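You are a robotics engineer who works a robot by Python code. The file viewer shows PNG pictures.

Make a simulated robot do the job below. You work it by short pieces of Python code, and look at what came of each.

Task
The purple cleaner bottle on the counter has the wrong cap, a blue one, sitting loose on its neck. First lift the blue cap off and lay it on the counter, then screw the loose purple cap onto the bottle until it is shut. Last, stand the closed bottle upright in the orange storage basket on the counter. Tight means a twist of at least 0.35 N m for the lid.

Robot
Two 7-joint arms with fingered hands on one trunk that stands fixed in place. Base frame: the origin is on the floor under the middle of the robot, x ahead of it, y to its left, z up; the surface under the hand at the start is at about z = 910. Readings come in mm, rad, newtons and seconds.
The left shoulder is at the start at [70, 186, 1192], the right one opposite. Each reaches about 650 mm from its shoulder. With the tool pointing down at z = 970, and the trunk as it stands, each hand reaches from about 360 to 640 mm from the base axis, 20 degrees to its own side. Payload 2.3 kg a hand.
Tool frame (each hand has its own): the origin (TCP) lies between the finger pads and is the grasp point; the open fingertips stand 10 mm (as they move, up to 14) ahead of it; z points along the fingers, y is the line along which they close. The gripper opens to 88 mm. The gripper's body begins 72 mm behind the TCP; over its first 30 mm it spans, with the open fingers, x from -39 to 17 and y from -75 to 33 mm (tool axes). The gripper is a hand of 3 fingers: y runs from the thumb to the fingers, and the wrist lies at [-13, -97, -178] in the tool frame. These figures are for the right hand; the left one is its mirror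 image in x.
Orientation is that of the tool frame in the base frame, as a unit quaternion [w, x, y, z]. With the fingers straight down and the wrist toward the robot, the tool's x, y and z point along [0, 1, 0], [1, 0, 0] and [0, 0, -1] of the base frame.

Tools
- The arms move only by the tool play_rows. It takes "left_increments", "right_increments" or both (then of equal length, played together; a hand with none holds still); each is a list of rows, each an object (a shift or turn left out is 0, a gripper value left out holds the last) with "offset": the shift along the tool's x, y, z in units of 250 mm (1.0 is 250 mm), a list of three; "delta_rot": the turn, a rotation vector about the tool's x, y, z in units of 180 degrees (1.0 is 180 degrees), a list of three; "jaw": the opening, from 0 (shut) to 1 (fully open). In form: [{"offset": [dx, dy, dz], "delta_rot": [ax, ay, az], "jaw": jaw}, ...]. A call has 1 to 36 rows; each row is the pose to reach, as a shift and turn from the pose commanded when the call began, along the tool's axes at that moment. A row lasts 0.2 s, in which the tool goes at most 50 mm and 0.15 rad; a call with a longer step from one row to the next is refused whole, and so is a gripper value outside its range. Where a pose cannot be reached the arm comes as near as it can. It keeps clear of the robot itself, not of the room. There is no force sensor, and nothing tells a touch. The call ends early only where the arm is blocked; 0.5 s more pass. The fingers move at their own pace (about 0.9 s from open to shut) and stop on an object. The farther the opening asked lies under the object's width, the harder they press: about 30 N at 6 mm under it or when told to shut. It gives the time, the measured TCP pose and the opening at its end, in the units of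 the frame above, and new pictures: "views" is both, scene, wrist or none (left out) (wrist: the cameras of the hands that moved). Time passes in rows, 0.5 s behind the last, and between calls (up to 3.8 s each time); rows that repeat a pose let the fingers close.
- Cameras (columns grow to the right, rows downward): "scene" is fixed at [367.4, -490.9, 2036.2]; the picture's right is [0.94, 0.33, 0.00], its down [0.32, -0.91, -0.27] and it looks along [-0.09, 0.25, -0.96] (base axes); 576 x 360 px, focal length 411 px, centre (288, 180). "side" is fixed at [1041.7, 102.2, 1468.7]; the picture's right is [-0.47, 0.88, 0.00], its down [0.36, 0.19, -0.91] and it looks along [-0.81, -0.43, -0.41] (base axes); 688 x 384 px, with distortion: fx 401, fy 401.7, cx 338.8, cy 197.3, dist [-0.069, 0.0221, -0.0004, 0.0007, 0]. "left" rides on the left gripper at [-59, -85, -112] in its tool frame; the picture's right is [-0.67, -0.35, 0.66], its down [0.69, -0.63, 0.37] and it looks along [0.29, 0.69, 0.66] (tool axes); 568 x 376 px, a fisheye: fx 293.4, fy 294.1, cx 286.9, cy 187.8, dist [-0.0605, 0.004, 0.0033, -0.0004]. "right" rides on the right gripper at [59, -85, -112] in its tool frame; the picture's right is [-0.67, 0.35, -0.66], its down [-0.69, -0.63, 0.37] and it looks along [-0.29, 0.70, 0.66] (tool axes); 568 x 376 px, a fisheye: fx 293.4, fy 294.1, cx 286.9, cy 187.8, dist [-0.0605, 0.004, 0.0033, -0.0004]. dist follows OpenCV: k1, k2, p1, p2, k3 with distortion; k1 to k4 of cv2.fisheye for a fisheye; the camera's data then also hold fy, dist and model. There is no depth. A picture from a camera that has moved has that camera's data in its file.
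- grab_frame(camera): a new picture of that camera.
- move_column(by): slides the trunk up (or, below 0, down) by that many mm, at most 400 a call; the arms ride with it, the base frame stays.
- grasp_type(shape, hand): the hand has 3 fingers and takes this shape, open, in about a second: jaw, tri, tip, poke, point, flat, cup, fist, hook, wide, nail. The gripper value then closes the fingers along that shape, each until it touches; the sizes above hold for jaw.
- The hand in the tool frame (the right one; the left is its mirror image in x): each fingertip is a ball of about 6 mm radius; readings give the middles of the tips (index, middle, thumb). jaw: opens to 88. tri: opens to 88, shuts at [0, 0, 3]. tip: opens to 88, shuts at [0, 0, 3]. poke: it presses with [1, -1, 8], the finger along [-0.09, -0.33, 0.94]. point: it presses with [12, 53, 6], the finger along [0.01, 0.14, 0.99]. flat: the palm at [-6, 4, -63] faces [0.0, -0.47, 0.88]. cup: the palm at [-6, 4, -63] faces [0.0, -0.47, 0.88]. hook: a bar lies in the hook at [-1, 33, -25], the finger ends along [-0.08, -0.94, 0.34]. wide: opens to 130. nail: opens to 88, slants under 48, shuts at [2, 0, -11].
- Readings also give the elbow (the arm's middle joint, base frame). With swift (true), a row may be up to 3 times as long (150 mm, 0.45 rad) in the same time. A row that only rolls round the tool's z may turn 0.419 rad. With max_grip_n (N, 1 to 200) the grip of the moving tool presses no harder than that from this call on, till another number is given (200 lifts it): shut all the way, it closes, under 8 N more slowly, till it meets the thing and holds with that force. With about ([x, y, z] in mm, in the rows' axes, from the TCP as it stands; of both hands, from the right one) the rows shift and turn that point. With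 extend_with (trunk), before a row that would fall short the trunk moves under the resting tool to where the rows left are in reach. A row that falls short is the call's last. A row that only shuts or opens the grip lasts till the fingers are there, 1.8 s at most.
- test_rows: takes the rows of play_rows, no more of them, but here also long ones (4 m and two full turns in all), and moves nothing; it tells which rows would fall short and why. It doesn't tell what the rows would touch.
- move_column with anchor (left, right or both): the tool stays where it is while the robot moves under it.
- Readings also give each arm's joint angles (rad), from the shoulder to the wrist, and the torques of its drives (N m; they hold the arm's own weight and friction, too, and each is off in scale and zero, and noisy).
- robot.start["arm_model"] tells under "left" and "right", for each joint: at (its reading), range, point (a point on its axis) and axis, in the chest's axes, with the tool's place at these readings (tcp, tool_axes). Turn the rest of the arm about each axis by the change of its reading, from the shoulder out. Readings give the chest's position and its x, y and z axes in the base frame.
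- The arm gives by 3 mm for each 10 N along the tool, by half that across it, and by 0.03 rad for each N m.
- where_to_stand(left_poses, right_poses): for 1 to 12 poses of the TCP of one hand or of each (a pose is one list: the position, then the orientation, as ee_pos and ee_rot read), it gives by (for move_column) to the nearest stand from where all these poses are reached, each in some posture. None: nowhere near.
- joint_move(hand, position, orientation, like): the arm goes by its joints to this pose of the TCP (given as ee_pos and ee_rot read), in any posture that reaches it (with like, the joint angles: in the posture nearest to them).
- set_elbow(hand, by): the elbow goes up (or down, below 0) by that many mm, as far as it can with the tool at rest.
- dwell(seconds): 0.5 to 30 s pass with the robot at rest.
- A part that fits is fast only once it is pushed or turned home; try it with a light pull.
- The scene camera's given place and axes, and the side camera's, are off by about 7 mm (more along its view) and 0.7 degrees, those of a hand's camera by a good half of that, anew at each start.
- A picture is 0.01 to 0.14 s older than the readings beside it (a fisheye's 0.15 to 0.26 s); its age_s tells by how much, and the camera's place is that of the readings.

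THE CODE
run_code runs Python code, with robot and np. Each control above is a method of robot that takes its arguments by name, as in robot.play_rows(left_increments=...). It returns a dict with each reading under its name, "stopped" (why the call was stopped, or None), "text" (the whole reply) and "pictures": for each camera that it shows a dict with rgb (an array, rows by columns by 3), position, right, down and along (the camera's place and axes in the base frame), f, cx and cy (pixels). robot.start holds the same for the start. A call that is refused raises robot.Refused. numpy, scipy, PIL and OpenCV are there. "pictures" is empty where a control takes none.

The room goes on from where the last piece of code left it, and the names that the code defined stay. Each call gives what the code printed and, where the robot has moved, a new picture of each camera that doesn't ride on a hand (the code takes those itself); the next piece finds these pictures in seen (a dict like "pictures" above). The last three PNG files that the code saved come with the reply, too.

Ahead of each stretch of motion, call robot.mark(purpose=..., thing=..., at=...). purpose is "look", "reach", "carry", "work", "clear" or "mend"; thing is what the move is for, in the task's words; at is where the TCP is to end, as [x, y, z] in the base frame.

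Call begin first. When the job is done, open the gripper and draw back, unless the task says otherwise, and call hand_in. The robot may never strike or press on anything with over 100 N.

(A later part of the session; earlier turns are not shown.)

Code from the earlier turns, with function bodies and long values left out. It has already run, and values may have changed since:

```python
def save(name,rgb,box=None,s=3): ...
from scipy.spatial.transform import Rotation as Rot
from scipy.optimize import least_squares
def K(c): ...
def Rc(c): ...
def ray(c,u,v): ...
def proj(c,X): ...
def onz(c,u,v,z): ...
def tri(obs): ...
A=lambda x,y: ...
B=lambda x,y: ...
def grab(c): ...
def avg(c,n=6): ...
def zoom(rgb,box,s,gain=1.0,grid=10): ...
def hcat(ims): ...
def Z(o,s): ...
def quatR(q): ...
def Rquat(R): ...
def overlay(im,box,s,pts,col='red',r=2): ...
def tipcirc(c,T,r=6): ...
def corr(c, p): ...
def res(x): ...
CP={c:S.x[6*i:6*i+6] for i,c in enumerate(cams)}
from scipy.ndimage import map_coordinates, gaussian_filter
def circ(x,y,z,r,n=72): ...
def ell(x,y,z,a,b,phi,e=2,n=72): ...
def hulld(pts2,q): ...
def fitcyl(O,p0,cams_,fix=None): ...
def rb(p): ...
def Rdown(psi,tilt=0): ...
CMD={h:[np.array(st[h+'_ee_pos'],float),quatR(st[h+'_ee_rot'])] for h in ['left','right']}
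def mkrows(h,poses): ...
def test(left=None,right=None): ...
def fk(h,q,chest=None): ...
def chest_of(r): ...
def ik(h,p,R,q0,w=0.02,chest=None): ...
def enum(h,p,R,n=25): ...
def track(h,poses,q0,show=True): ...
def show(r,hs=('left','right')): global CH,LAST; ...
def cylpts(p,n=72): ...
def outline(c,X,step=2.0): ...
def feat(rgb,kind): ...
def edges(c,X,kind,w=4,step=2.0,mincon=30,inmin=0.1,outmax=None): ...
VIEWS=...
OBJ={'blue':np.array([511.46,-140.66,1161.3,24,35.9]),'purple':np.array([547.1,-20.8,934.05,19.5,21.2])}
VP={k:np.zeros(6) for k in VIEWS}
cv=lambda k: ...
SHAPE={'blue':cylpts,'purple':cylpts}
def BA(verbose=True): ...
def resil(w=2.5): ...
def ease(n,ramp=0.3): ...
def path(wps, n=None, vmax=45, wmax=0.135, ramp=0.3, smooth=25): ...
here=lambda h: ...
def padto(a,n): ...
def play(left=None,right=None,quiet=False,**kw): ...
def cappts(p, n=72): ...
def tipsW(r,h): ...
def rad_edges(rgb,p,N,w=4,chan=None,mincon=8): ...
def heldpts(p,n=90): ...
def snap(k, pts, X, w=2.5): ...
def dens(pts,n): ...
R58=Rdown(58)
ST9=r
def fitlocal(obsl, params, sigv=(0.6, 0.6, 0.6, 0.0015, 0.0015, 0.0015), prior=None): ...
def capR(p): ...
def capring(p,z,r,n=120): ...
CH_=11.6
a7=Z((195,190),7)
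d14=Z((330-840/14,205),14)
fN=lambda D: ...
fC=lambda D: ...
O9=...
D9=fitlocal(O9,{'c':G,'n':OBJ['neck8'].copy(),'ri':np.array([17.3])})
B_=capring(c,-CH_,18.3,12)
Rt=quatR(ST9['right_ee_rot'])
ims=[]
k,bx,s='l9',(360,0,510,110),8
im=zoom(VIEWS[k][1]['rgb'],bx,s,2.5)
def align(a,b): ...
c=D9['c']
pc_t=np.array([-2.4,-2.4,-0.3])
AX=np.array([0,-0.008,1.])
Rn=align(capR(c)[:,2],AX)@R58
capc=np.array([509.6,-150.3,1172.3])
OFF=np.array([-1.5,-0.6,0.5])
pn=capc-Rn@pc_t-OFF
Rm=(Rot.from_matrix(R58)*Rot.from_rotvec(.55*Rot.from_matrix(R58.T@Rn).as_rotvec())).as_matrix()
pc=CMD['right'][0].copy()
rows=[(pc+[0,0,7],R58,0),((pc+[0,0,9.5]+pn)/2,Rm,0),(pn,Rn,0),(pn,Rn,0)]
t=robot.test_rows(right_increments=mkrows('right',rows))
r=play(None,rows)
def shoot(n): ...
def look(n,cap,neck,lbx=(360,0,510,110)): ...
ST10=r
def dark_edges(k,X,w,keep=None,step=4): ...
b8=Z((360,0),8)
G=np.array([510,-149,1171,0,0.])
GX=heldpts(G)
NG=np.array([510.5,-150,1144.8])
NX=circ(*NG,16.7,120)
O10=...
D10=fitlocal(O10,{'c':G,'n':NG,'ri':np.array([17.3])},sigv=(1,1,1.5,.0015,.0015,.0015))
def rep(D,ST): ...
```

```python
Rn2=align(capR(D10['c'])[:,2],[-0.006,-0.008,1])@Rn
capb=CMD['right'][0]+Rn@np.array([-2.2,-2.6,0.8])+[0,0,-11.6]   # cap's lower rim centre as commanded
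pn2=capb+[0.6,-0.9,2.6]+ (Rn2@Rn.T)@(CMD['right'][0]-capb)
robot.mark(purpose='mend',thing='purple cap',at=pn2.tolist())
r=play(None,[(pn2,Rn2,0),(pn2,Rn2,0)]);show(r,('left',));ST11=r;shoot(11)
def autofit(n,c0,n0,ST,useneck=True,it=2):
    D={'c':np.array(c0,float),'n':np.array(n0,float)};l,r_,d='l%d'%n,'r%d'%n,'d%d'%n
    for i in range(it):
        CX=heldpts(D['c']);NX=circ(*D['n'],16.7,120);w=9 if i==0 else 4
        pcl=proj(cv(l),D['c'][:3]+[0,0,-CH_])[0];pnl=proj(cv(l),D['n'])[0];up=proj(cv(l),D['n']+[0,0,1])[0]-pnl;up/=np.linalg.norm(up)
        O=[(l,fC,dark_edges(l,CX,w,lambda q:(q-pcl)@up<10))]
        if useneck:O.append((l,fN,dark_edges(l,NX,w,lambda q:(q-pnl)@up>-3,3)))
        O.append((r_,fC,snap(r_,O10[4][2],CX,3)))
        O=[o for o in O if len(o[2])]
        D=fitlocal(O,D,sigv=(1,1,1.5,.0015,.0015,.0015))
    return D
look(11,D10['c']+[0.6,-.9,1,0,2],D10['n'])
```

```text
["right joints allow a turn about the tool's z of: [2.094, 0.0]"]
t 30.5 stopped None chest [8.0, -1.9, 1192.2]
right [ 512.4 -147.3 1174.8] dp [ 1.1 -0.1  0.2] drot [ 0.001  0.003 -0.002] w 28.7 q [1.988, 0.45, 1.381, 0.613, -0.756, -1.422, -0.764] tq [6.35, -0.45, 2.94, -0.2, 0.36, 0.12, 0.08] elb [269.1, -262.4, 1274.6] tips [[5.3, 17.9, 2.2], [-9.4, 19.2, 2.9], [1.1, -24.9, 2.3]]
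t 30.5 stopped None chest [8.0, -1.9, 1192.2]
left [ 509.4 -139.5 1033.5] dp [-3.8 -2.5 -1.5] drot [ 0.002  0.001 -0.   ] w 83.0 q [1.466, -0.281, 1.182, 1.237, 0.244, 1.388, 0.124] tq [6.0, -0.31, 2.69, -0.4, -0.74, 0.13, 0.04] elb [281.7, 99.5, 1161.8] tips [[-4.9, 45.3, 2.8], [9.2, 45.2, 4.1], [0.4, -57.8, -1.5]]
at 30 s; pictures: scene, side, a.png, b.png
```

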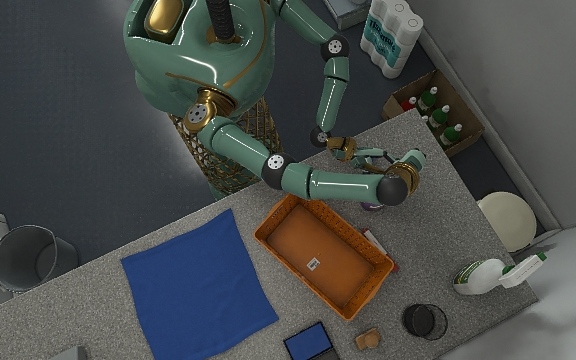

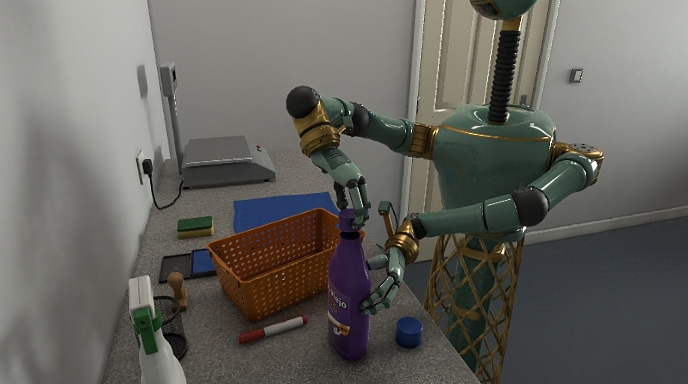

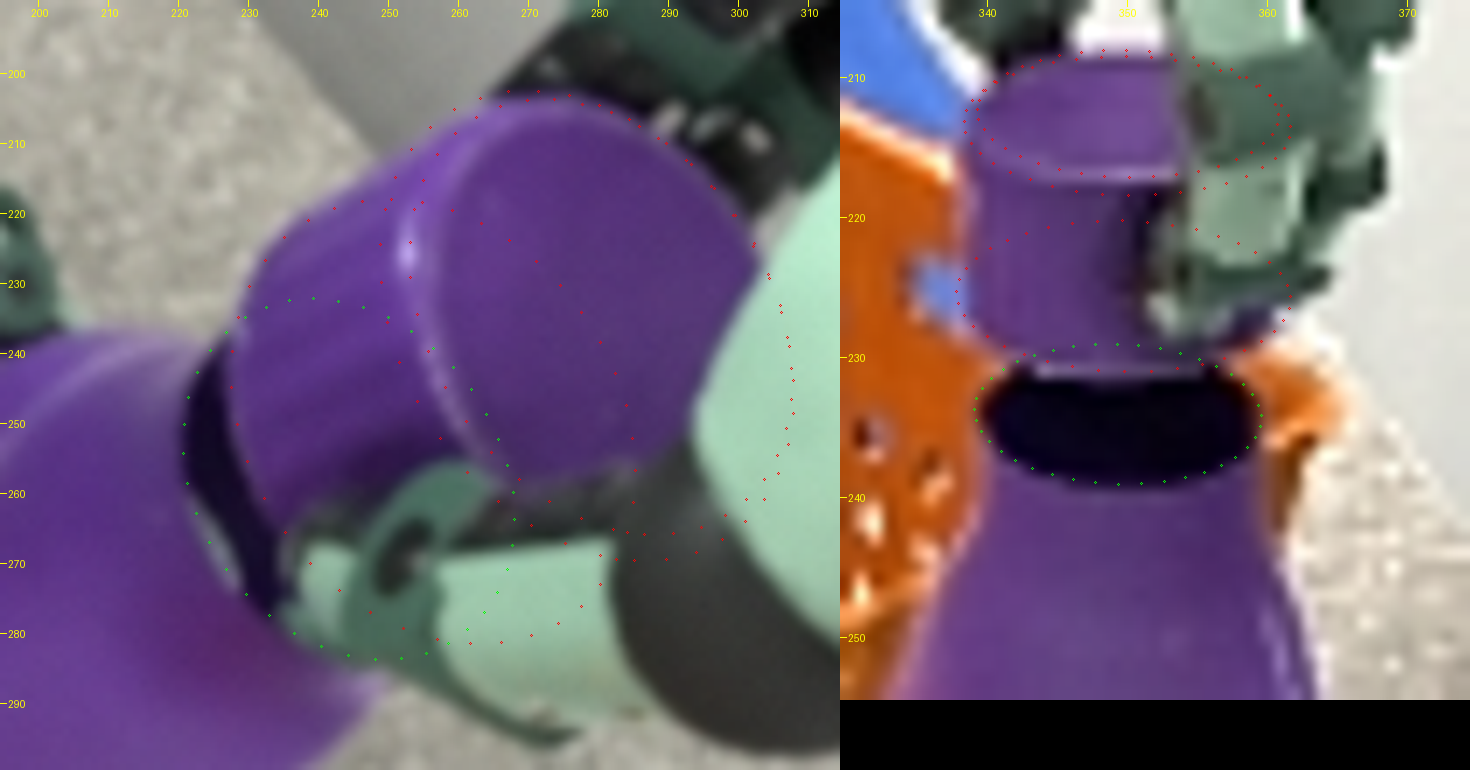

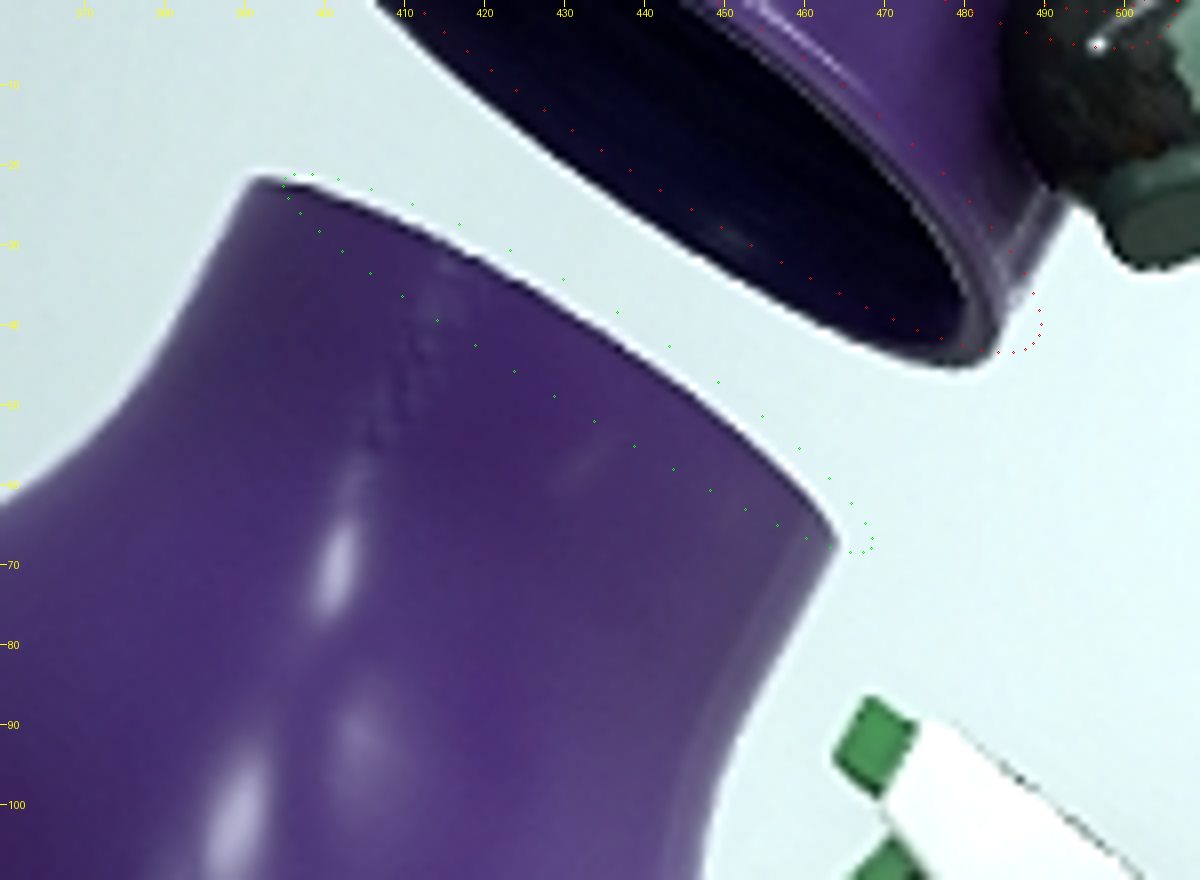

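```python
G=np.array([512,-150,1171.5,1,1.]);GX=heldpts(G);NG=np.array([511.5,-149.7,1144.8]);NX=circ(*NG,16.7,120)
O11=[('l11',fN,np.r_[snap('l11',dens([b8(*p) for p in [(280,177),(380,207),(500,268),(630,348),(740,432),(812,500)]],14),NX),[b8(249,180),b8(839,545)]*3]),
('l11',fC,np.r_[snap('l11',dens([b8(*p) for p in [(395,22),(480,98),(600,187),(730,272),(850,337),(925,363)]],12),GX),[b8(958,368),b8(992,352),b8(1018,290),b8(1060,212)]]),
('l11',lambda D:capring(D['c'],-CH_,D['ri'][0]),np.array([b8(*p) for p in [(690,5),(750,50),(830,118),(900,195),(950,265),(966,320)]])),
('r11',fN,snap('r11',dens([a7(*p) for p in [(220,340),(192,385),(182,450),(195,515),(232,582),(272,618)]],10),NX)),
('r11',fC,snap('r11',np.r_[dens([a7(*p) for p in [(280,540),(242,460),(226,380),(240,300),(280,235)]],12),dens([a7(*p) for p in [(325,200),(385,163),(440,130)]],6),dens([a7(*p) for p in [(485,103),(555,93),(632,115),(705,170),(755,238)]],10)],GX)),
('d11',fN,snap('d11',[d14(1122+138*np.cos(t),418+68*np.sin(t)) for t in np.linspace(-.1,np.pi+.3,12)],NX,2)),
('d11',fC,snap('d11',[d14(*p) for p in [(963,130),(964,180),(965,290),(980,335),(1040,366),(1100,378),(1170,377),(1230,358),(1275,330),(1010,75),(1100,54),(1150,54)]],GX,2))]
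D11=fitlocal(O11,{'c':G,'n':NG,'ri':np.array([17.3])},sigv=(1,1,1.5,.0015,.0015,.0015))
rep(D11,ST11);look(11,D11['c'],D11['n'])
# the same, camera by camera, for the offset across each view
for k in ['l11','r11','d11']:
    print(k,(cv(k)['position']-D11['n']).round(0))
```

```text
c [ 511.247 -149.626 1171.215    7.475    3.257] +- [0.703 0.397 0.455 0.69  0.479]
n [ 512.274 -149.067 1144.783] +- [0.717 0.418 0.448]
ri [17.643] +- [0.23]
[('l11', 20, 0.02, 0.18), ('l11', 16, -0.04, 0.16), ('l11', 6, -0.0, 0.19), ('r11', 10, -0.2, 0.8), ('r11', 28, 0.1, 0.53), ('d11', 12, -0.07, 0.13), ('d11', 12, 0.23, 0.45)] {'l11': array([ 1.062, -0.278, -0.484,  0.   , -0.   ,  0.001]), 'r11': array([-0.645,  0.005,  3.6  , -0.   , -0.   , -0.   ])}
tilt deg 4.671857100504248 axis [ 0.033 -0.075  0.997] bottom centre - neck [-1.405  0.308 14.87 ]
in tool [-0.632 -2.885  3.296] [ 0.039  0.042 -0.998]
tips in cap [[6.1, 20.7, 2.2], [19.2, 14.0, 1.0], [-13.2, -17.7, 0.1]]
l11 [-117.    1.  -19.]
r11 [-89. -56. 141.]
d11 [517. 249. 319.]
at 30 s; pictures: a.png, b.png
```

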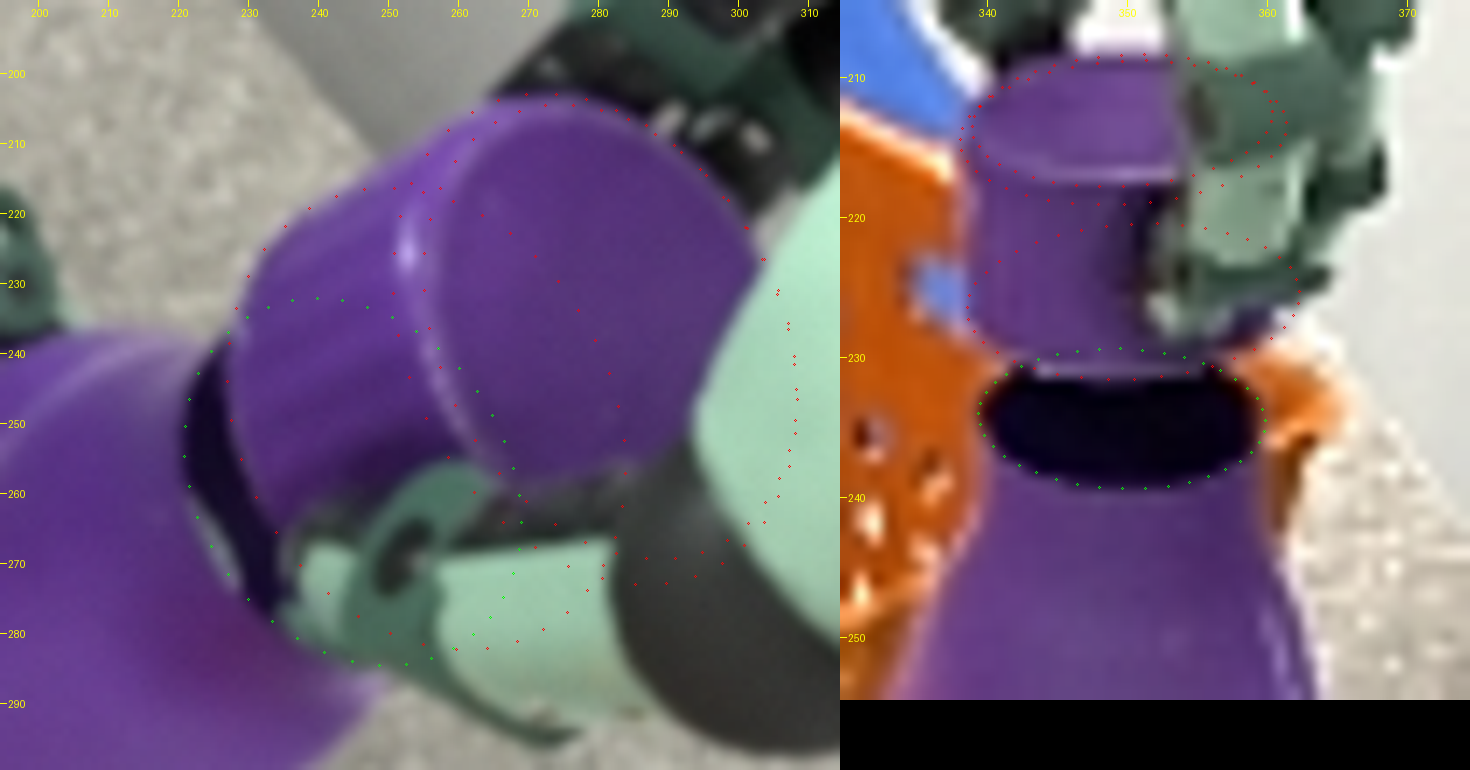

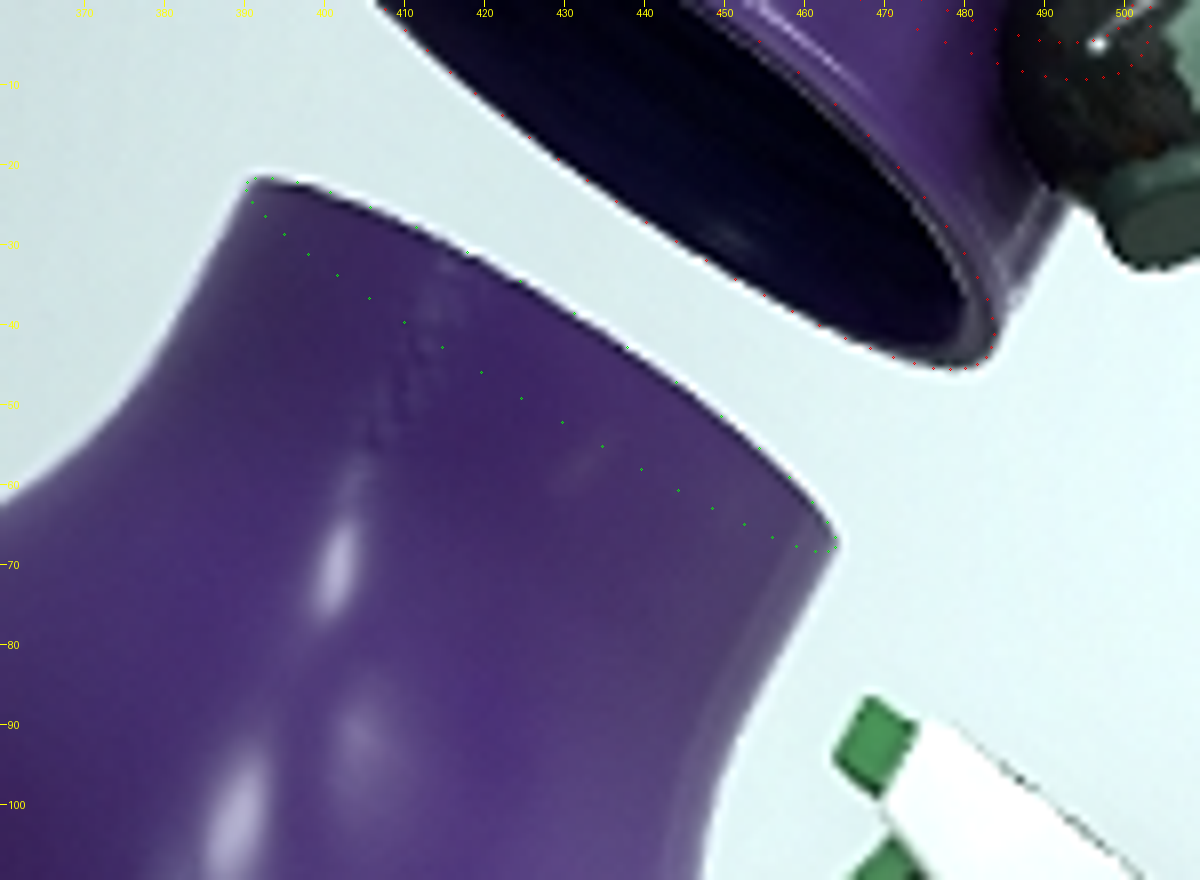

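```python
def hp(p,s,n=90):
    X=np.r_[circ(0,0,s[2]/2,s[1]-s[3],n),circ(0,0,s[2]/2-s[3],s[1],n),circ(0,0,-s[2]/2,s[0],n)];return X@capR(p).T+p[:3]
allO=[];par={'s':np.array([19.4,18.7,23.2,1.5]),'ri':np.array([17.6]),'rn':np.array([16.7])}
for tag,O,D in [('9',O9,D9),('10',O10,D10),('11',O11,D11)]:
    par['c'+tag]=D['c'].copy();par['n'+tag]=D['n'].copy()
    for k,f,e in O:
        if f is fN:g=(lambda t:lambda D:circ(*D['n'+t],D['rn'][0],120))(tag)
        elif f is fC:g=(lambda t:lambda D:hp(D['c'+t],D['s']))(tag)
        else:g=(lambda t:lambda D:capring(D['c'+t],-D['s'][2]/2,D['ri'][0]))(tag)
        allO.append((k,g,e))
DA=fitlocal(allO,par,sigv=(.8,.8,1.0,.0015,.0015,.0015),prior=lambda D:(D['s']-[19.4,18.7,23.2,1.5])/[.4,.4,.6,.5])
for tag,ST in [('9',ST9),('10',ST10),('11',ST11)]:
    CH_=DA['s'][2]/2;rep({'c':DA['c'+tag],'n':DA['n'+tag]},ST)
```

```text
s [19.247 18.547 24.013  0.864] +- [0.131 0.148 0.439 0.511]
ri [17.704] +- [0.169]
rn [16.701] +- [0.096]
c9 [ 508.323 -146.28  1168.745  -12.933   -1.532] +- [0.58  0.357 0.426 0.56  0.47 ]
n9 [ 509.647 -149.342 1144.55 ] +- [0.585 0.357 0.386]
c10 [ 510.141 -149.228 1170.825    1.357   -3.468] +- [0.576 0.357 0.421 0.553 0.426]
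n10 [ 511.521 -149.991 1144.56 ] +- [0.585 0.363 0.378]
c11 [ 510.874 -149.73  1171.169    7.568    2.96 ] +- [0.571 0.349 0.423 0.612 0.454]
n11 [ 511.897 -149.247 1144.351] +- [0.584 0.36  0.38 ]
[('l9', 20, -0.01, 0.15), ('l9', 11, -0.07, 0.3), ('l9', 6, -0.01, 0.16), ('r9', 10, -0.06, 0.67), ('r9', 28, 0.05, 0.39), ('d9', 12, -0.13, 0.12), ('d9', 11, 0.05, 0.32), ('l10', 20, -0.01, 0.1), ('l10', 16, -0.03, 0.16), ('l10', 6, 0.02, 0.23), ('r10', 10, 0.0, 0.19), ('r10', 28, 0.05, 0.43), ('d10', 12, -0.15, 0.1), ('d10', 12, 0.16, 0.47), ('l11', 20, -0.01, 0.13), ('l11', 16, -0.03, 0.15), ('l11', 6, 0.0, 0.18), ('r11', 10, -0.16, 0.81), ('r11', 28, 0.04, 0.47), ('d11', 12, -0.13, 0.1), ('d11', 12, 0.07, 0.41)] {'l10': array([ 1.042,  0.089, -0.288, -0.   ,  0.   ,  0.   ]), 'l11': array([ 1.049,  0.051, -0.3  ,  0.   ,  0.   ,  0.001]), 'l9': array([ 0.329,  0.688,  0.508, -0.001, -0.   , -0.   ]), 'r10': array([-0.367, -0.444,  0.468,  0.   , -0.   ,  0.   ]), 'r11': array([-0.375, -0.399,  0.278,  0.   , -0.   , -0.   ]), 'r9': array([ 0.064, -0.017,  0.5  ,  0.   ,  0.   , -0.   ])}
tilt deg 7.461644219696345 axis [-0.015  0.129  0.992] bottom centre - neck [-1.141  1.513 12.29 ]
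in tool [-1.834 -2.132 -0.141] [ 0.078  0.102 -0.992]
tips in cap [[5.4, 21.0, -0.9], [18.2, 15.8, -1.2], [-12.9, -16.5, -4.2]]
tilt deg 2.1336153960062676 axis [-0.035 -0.014  0.999] bottom centre - neck [-0.963  0.927 14.266]
in tool [-1.505 -3.196  2.64 ] [ 0.102  0.076 -0.992]
tips in cap [[6.3, 21.4, 1.5], [19.1, 16.2, 0.8], [-13.2, -17.5, -1.0]]
tilt deg 4.6559417057173835 axis [ 0.03  -0.076  0.997] bottom centre - neck [-1.378  0.426 14.851]
in tool [-0.377 -3.176  3.345] [ 0.041  0.04  -0.998]
tips in cap [[6.5, 20.8, 2.2], [19.6, 14.1, 1.0], [-12.8, -17.6, 0.2]]
at 30 s; pictures: none, as the robot has not moved
```

```python
CAPS=DA['s'].copy();heldpts=lambda p,n=90:hp(p,CAPS,n)
Rn3=align(capR(DA['c11'])[:,2],[0.008,-0.012,1])@Rn2
print(Rn3[:,2])
capb=CMD['right'][0]+Rn2@np.array([-1.5,-3.0,2.5])+[0,0,-12]
pn3=capb+[1.3,-0.4,0]+(Rn3@Rn2.T)@(CMD['right'][0]-capb)
robot.mark(purpose='carry',thing='purple cap',at=(pn3+[0,0,-5]).tolist())
r=play(None,[(pn3,Rn3,0),(pn3+[0,0,-1.5],Rn3,0),(pn3+[0,0,-4],Rn3,0),(pn3+[0,0,-5],Rn3,0)]);show(r,('left',));ST12=r;shoot(12)
look(12,np.r_[DA['n11']+[0,0,21.8],0,0],DA['n11'])
```

```text
[-0.019  0.066 -0.998]
["right joints allow a turn about the tool's z of: [2.094, 0.0]"]
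t 31.6 stopped None chest [7.8, -1.6, 1192.2]
right [ 511.9 -145.4 1169.6] dp [-0.4  1.2  0.3] drot [ 0.     0.003 -0.002] w 28.6 q [2.011, 0.463, 1.346, 0.702, -0.794, -1.375, -0.737] tq [5.97, -0.73, 2.99, -0.64, 0.3, 0.19, 0.04] elb [265.0, -269.6, 1279.9] tips [[5.3, 17.9, 2.2], [-9.4, 19.2, 2.9], [1.1, -24.9, 2.3]]
t 31.6 stopped None chest [7.8, -1.6, 1192.2]
left [ 509.3 -139.5 1033.5] dp [-3.9 -2.5 -1.5] drot [ 0.002  0.001 -0.   ] w 83.4 q [1.464, -0.284, 1.182, 1.234, 0.244, 1.388, 0.124] tq [5.8, -0.64, 2.82, -0.2, -0.81, -0.09, -0.01] elb [282.3, 99.6, 1161.6] tips [[-4.9, 45.3, 2.8], [9.2, 45.2, 4.1], [0.4, -57.8, -1.5]]
at 32 s; pictures: scene, side, a.png, b.png
```

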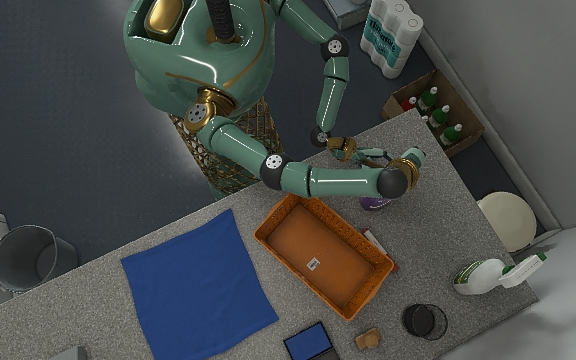

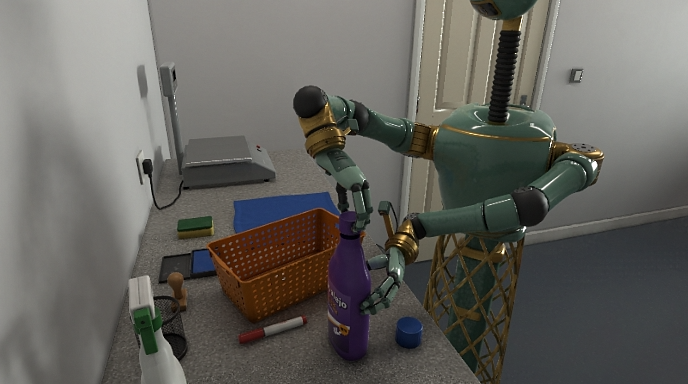

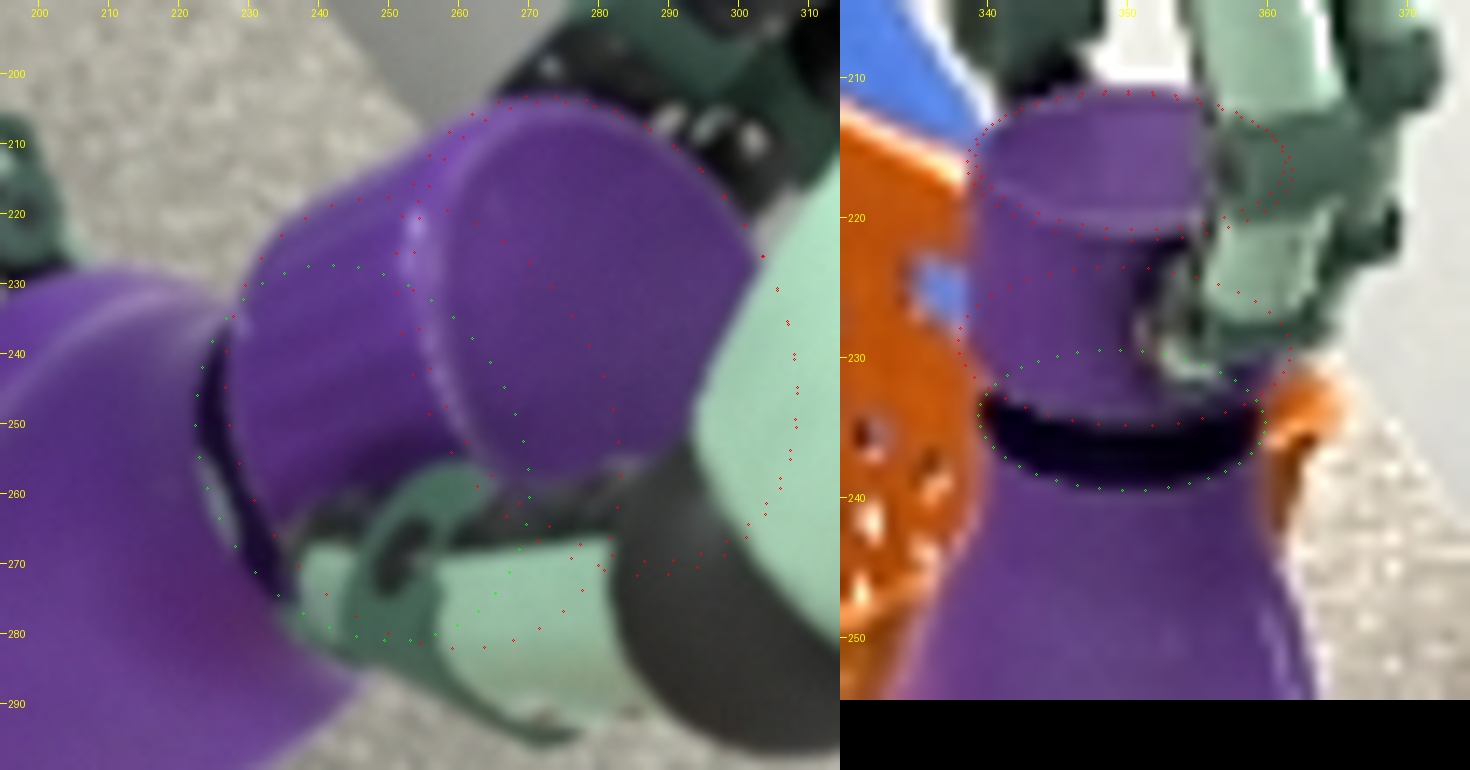

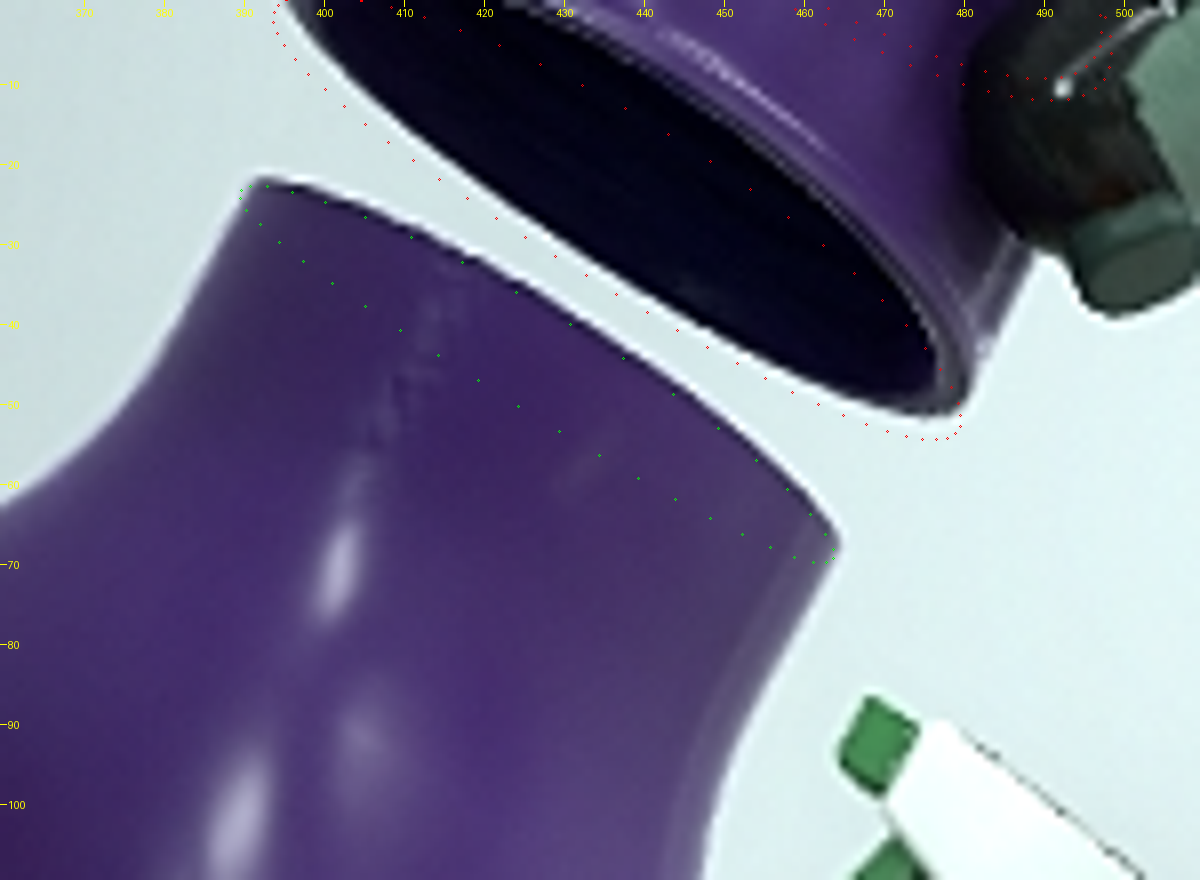

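```python
p=CMD['right'][0].copy()
robot.mark(purpose='carry',thing='purple cap',at=(p+[0,0,-9]).tolist())
r=play(None,[(p+[0,0,-z],Rn3,0) for z in [3,6.5,8.5,9]]);show(r,('left',));ST13=r;shoot(13)
look(13,np.r_[DA['n11']+[0,0,13],0,0],DA['n11'])
```

```text
["right joints allow a turn about the tool's z of: [2.094, 0.0]"]
t 33.3 stopped None chest [8.1, -1.5, 1192.2]
right [ 512.2 -146.8 1160.2] dp [-0.1 -0.2 -0.1] drot [ 0.003  0.005 -0.002] w 28.3 q [1.998, 0.49, 1.339, 0.752, -0.796, -1.339, -0.733] tq [5.6, -1.34, 3.34, -1.16, 0.28, 0.15, -0.01] elb [266.4, -275.0, 1276.6] tips [[5.3, 17.9, 2.2], [-9.4, 19.2, 2.9], [-0.1, -26.9, 1.6]]
t 33.3 stopped None chest [8.1, -1.5, 1192.2]
left [ 509.4 -139.5 1033.3] dp [-3.8 -2.5 -1.7] drot [0.001 0.002 0.002] w 83.4 q [1.464, -0.284, 1.182, 1.234, 0.246, 1.388, 0.124] tq [6.07, -0.67, 2.89, -0.36, -0.95, 0.05, -0.04] elb [282.3, 99.6, 1161.6] tips [[-4.9, 45.3, 2.8], [9.2, 45.2, 4.1], [0.4, -57.8, -1.5]]
at 33 s; pictures: scene, side, a.png, b.png
```

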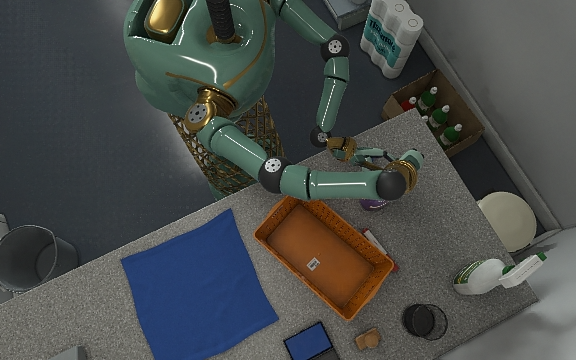

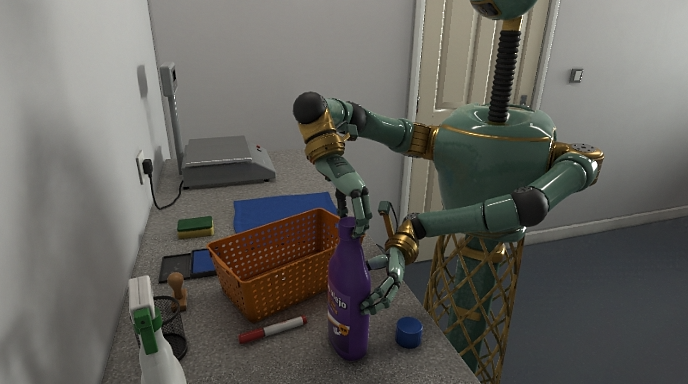

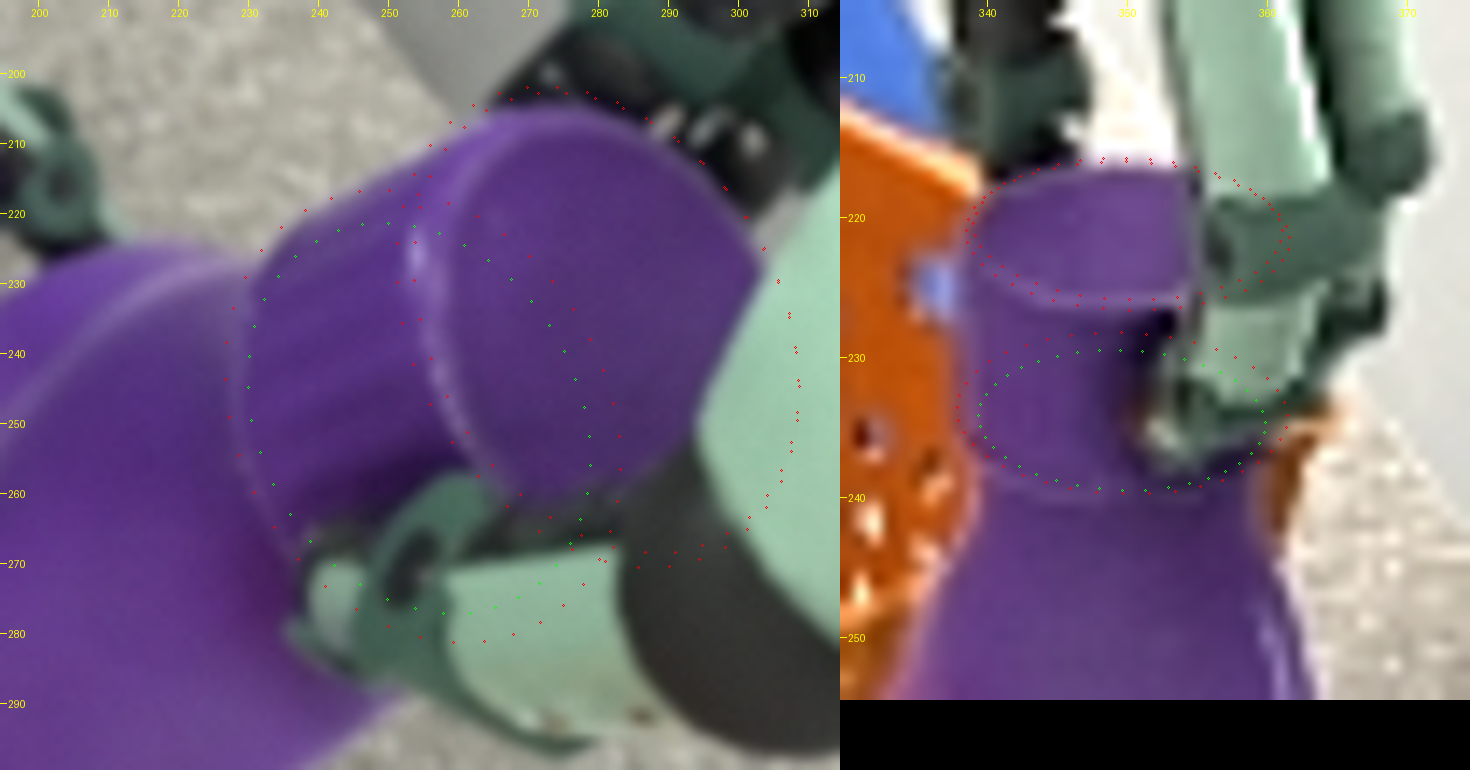

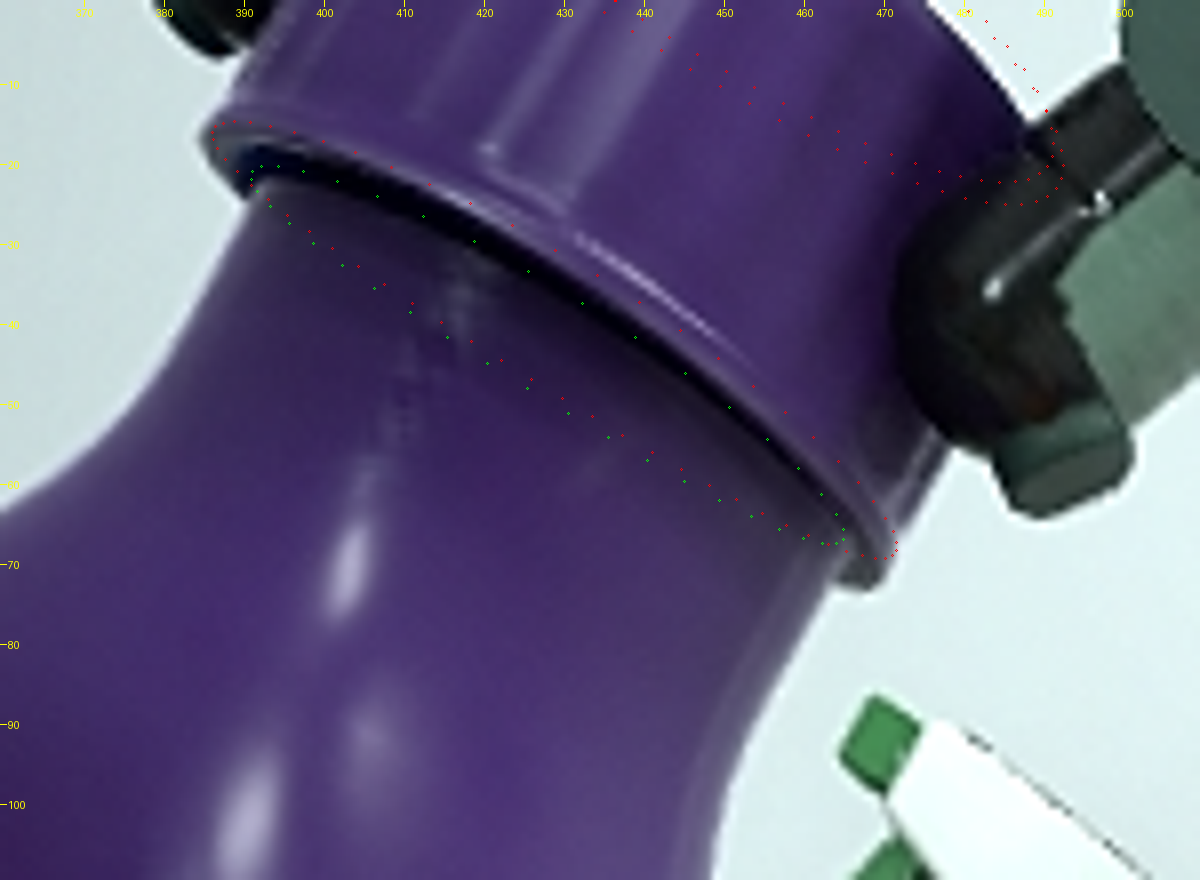

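```python
p=CMD['right'][0].copy()
robot.mark(purpose='carry',thing='purple cap',at=(p+[0,0,-5]).tolist())
r=play(None,[(p+[0,0,-z],Rn3,0) for z in [2.5,4.5,5]]);show(r,('left',));ST14=r;shoot(14)
look(14,np.r_[DA['n11']+[0,0,7.5],0,0],DA['n11'])
```

```text
["right joints allow a turn about the tool's z of: [2.094, 0.0]"]
t 33.9 stopped None chest [8.1, -1.5, 1192.3]
right [ 512.1 -146.1 1155.5] dp [-0.2  0.5  0.2] drot [-0.001  0.006 -0.002] w 28.2 q [1.993, 0.499, 1.335, 0.771, -0.796, -1.326, -0.73] tq [5.87, -1.2, 2.64, -1.24, 0.13, 0.1, 0.0] elb [267.8, -277.9, 1274.7] tips [[5.3, 17.9, 2.2], [-9.4, 19.2, 2.9], [-0.1, -26.9, 1.6]]
t 33.9 stopped None chest [8.1, -1.5, 1192.3]
left [ 509.4 -139.6 1033.3] dp [-3.8 -2.6 -1.7] drot [0.001 0.002 0.002] w 83.4 q [1.464, -0.284, 1.182, 1.234, 0.246, 1.388, 0.124] tq [5.78, -0.92, 2.68, -0.59, -1.01, 0.05, 0.0] elb [282.3, 99.6, 1161.6] tips [[-6.1, 44.9, 2.9], [9.2, 45.2, 4.1], [0.4, -57.8, -1.5]]
at 34 s; pictures: scene, side, a.png, b.png
```

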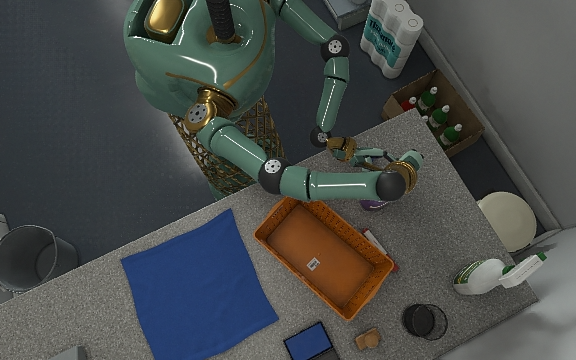

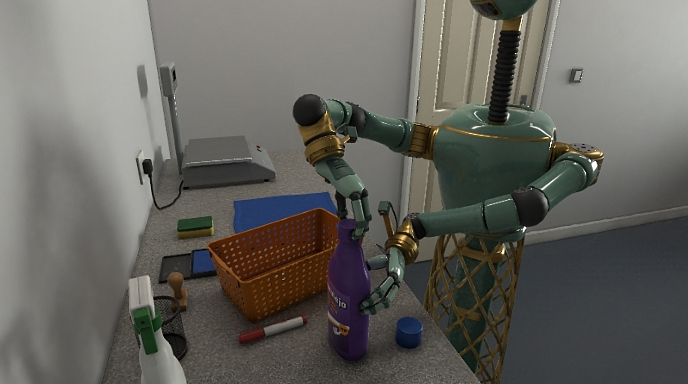

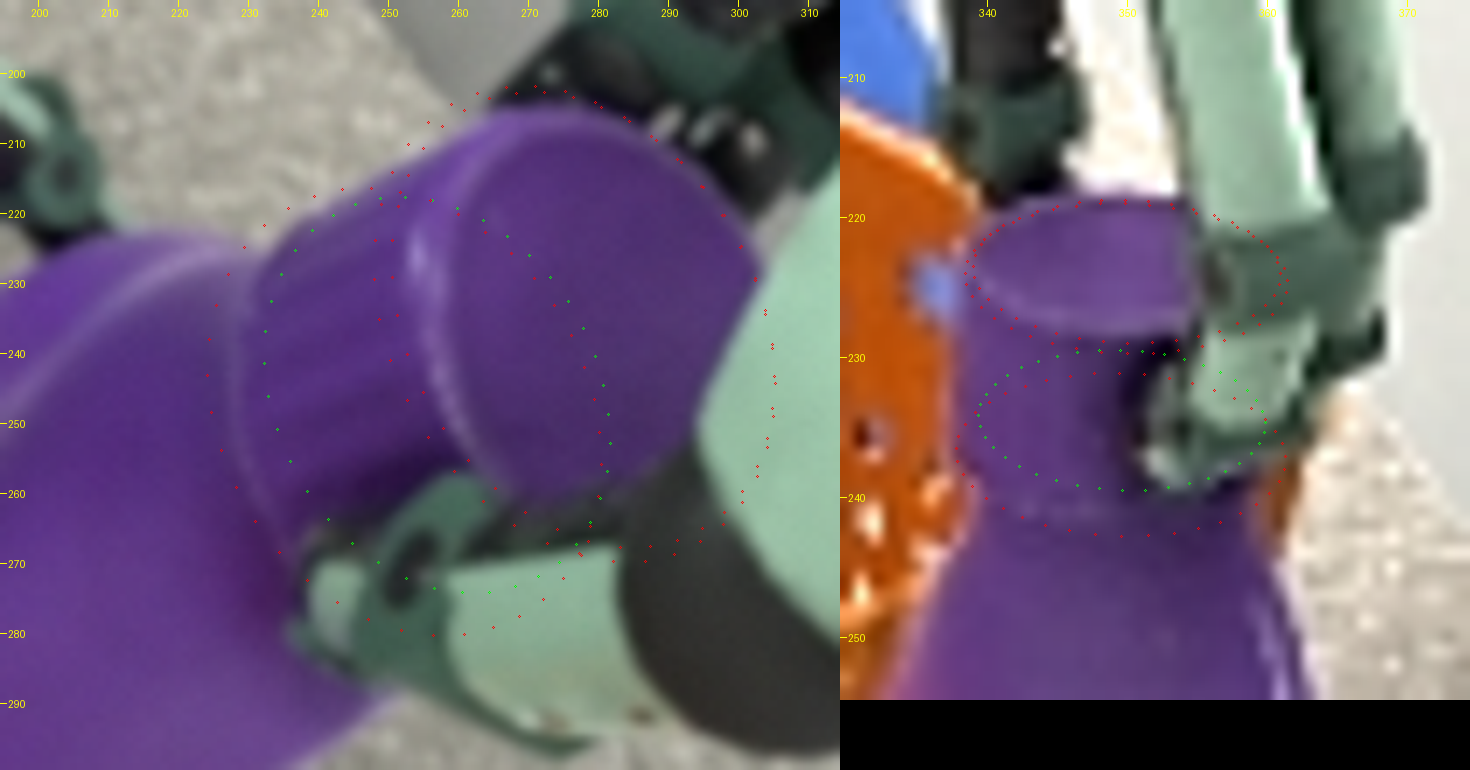

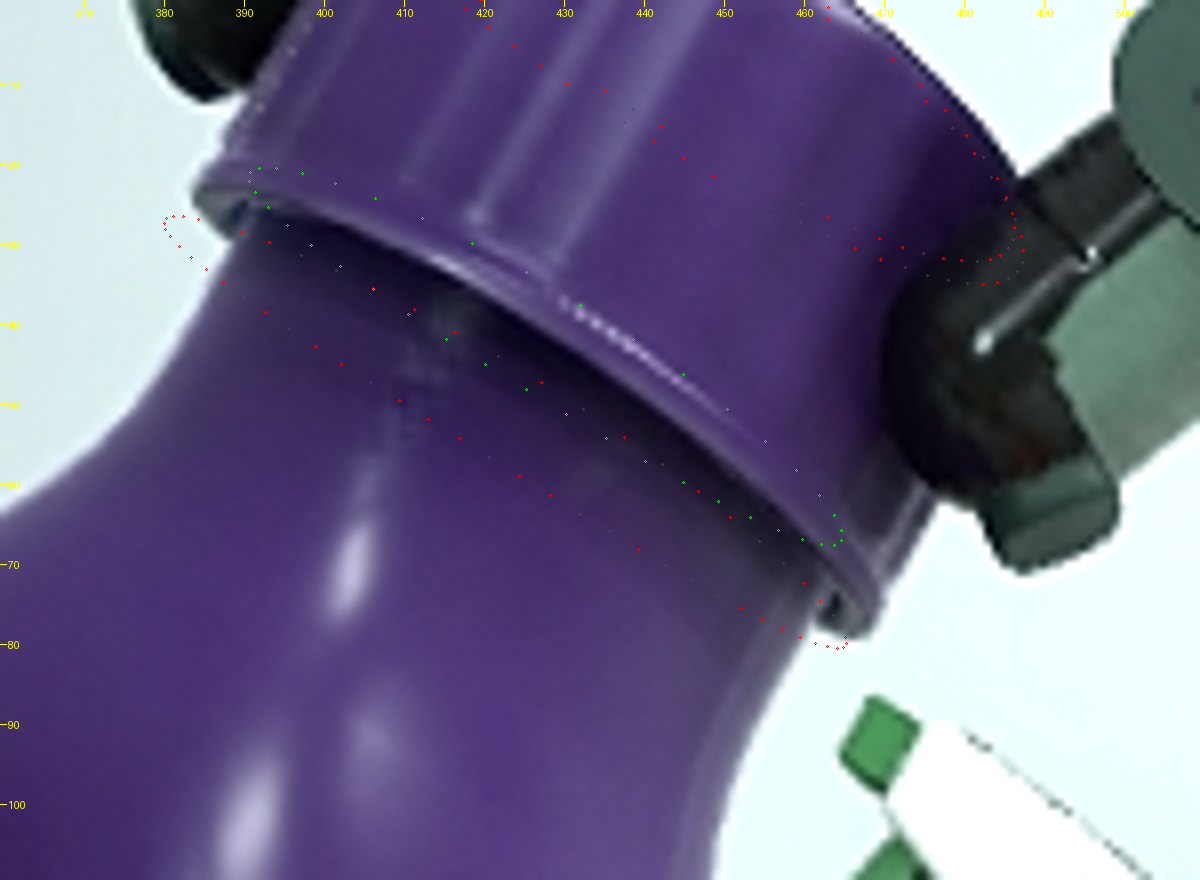

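```python
def Rz(deg):return Rot.from_rotvec([0,0,np.radians(deg)]).as_matrix()
AXP=np.array([511.8,-149.4,0])
def stroke(p,R,axp,deg,dz,jaw=0,step=8.3,shift=(0,0,0),ramp=.15):
    n=1
    while np.diff(np.r_[0,ease(n,ramp)]).max()*abs(deg)>step:n+=1
    out=[]
    for i,e in enumerate(ease(n,ramp)):
        M=Rz(deg*e);q=p+np.array(shift)*min(1,(i+1)/2);out.append((axp+M@(q-axp)+[0,0,dz*e],M@R,jaw))
    return out
p,R,_=here('right')
S1=stroke(p,R,AXP,-116,-1.2,shift=(0.5,0.8,-1.5))
t=robot.test_rows(right_increments=mkrows('right',S1));print(len(S1),t['text']);assert t['text'].startswith('every')
robot.mark(purpose='work',thing='purple cap',at=S1[-1][0].tolist())
r=play(None,S1);show(r,('left',));ST15=r;shoot(15)
look(15,np.r_[DA['n11']+[0,0,7.5],0,0],DA['n11'])
```

```text
16 every row is in reach
right fingertips at the last pose, as now bent (base frame): [[529.0, -165.0, 1151.0], [517.0, -173.0, 1150.0], [501.0, -130.0, 1149.0]]
["right joints allow a turn about the tool's z of: [0.349, -2.269]"]
t 37.5 stopped None chest [6.6, -1.2, 1190.9]
right [ 514.9 -149.8 1154.8] dp [0.3 2.  2.2] drot [ 0.004 -0.005 -0.002] w 28.1 q [2.325, 0.038, 0.707, 1.049, -1.225, -1.443, 1.709] tq [4.3, 0.11, 0.91, -0.92, 0.3, -0.49, -0.06] elb [252.8, -180.7, 1337.5] tips [[4.2, 18.0, 3.6], [-9.4, 19.2, 2.9], [2.4, -26.3, 2.2]]
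t 37.5 stopped None chest [6.6, -1.2, 1190.9]
left [ 509.2 -139.1 1033.6] dp [-4.  -2.1 -1.4] drot [ 0.003  0.001 -0.005] w 83.8 q [1.468, -0.284, 1.183, 1.234, 0.246, 1.386, 0.119] tq [6.22, 0.53, 2.6, -1.39, -0.84, 0.51, 0.12] elb [283.0, 102.0, 1160.0] tips [[-6.1, 44.9, 2.9], [8.3, 44.4, 3.9], [0.4, -57.8, -1.5]]
at 38 s; pictures: scene, side, a.png, b.png
```

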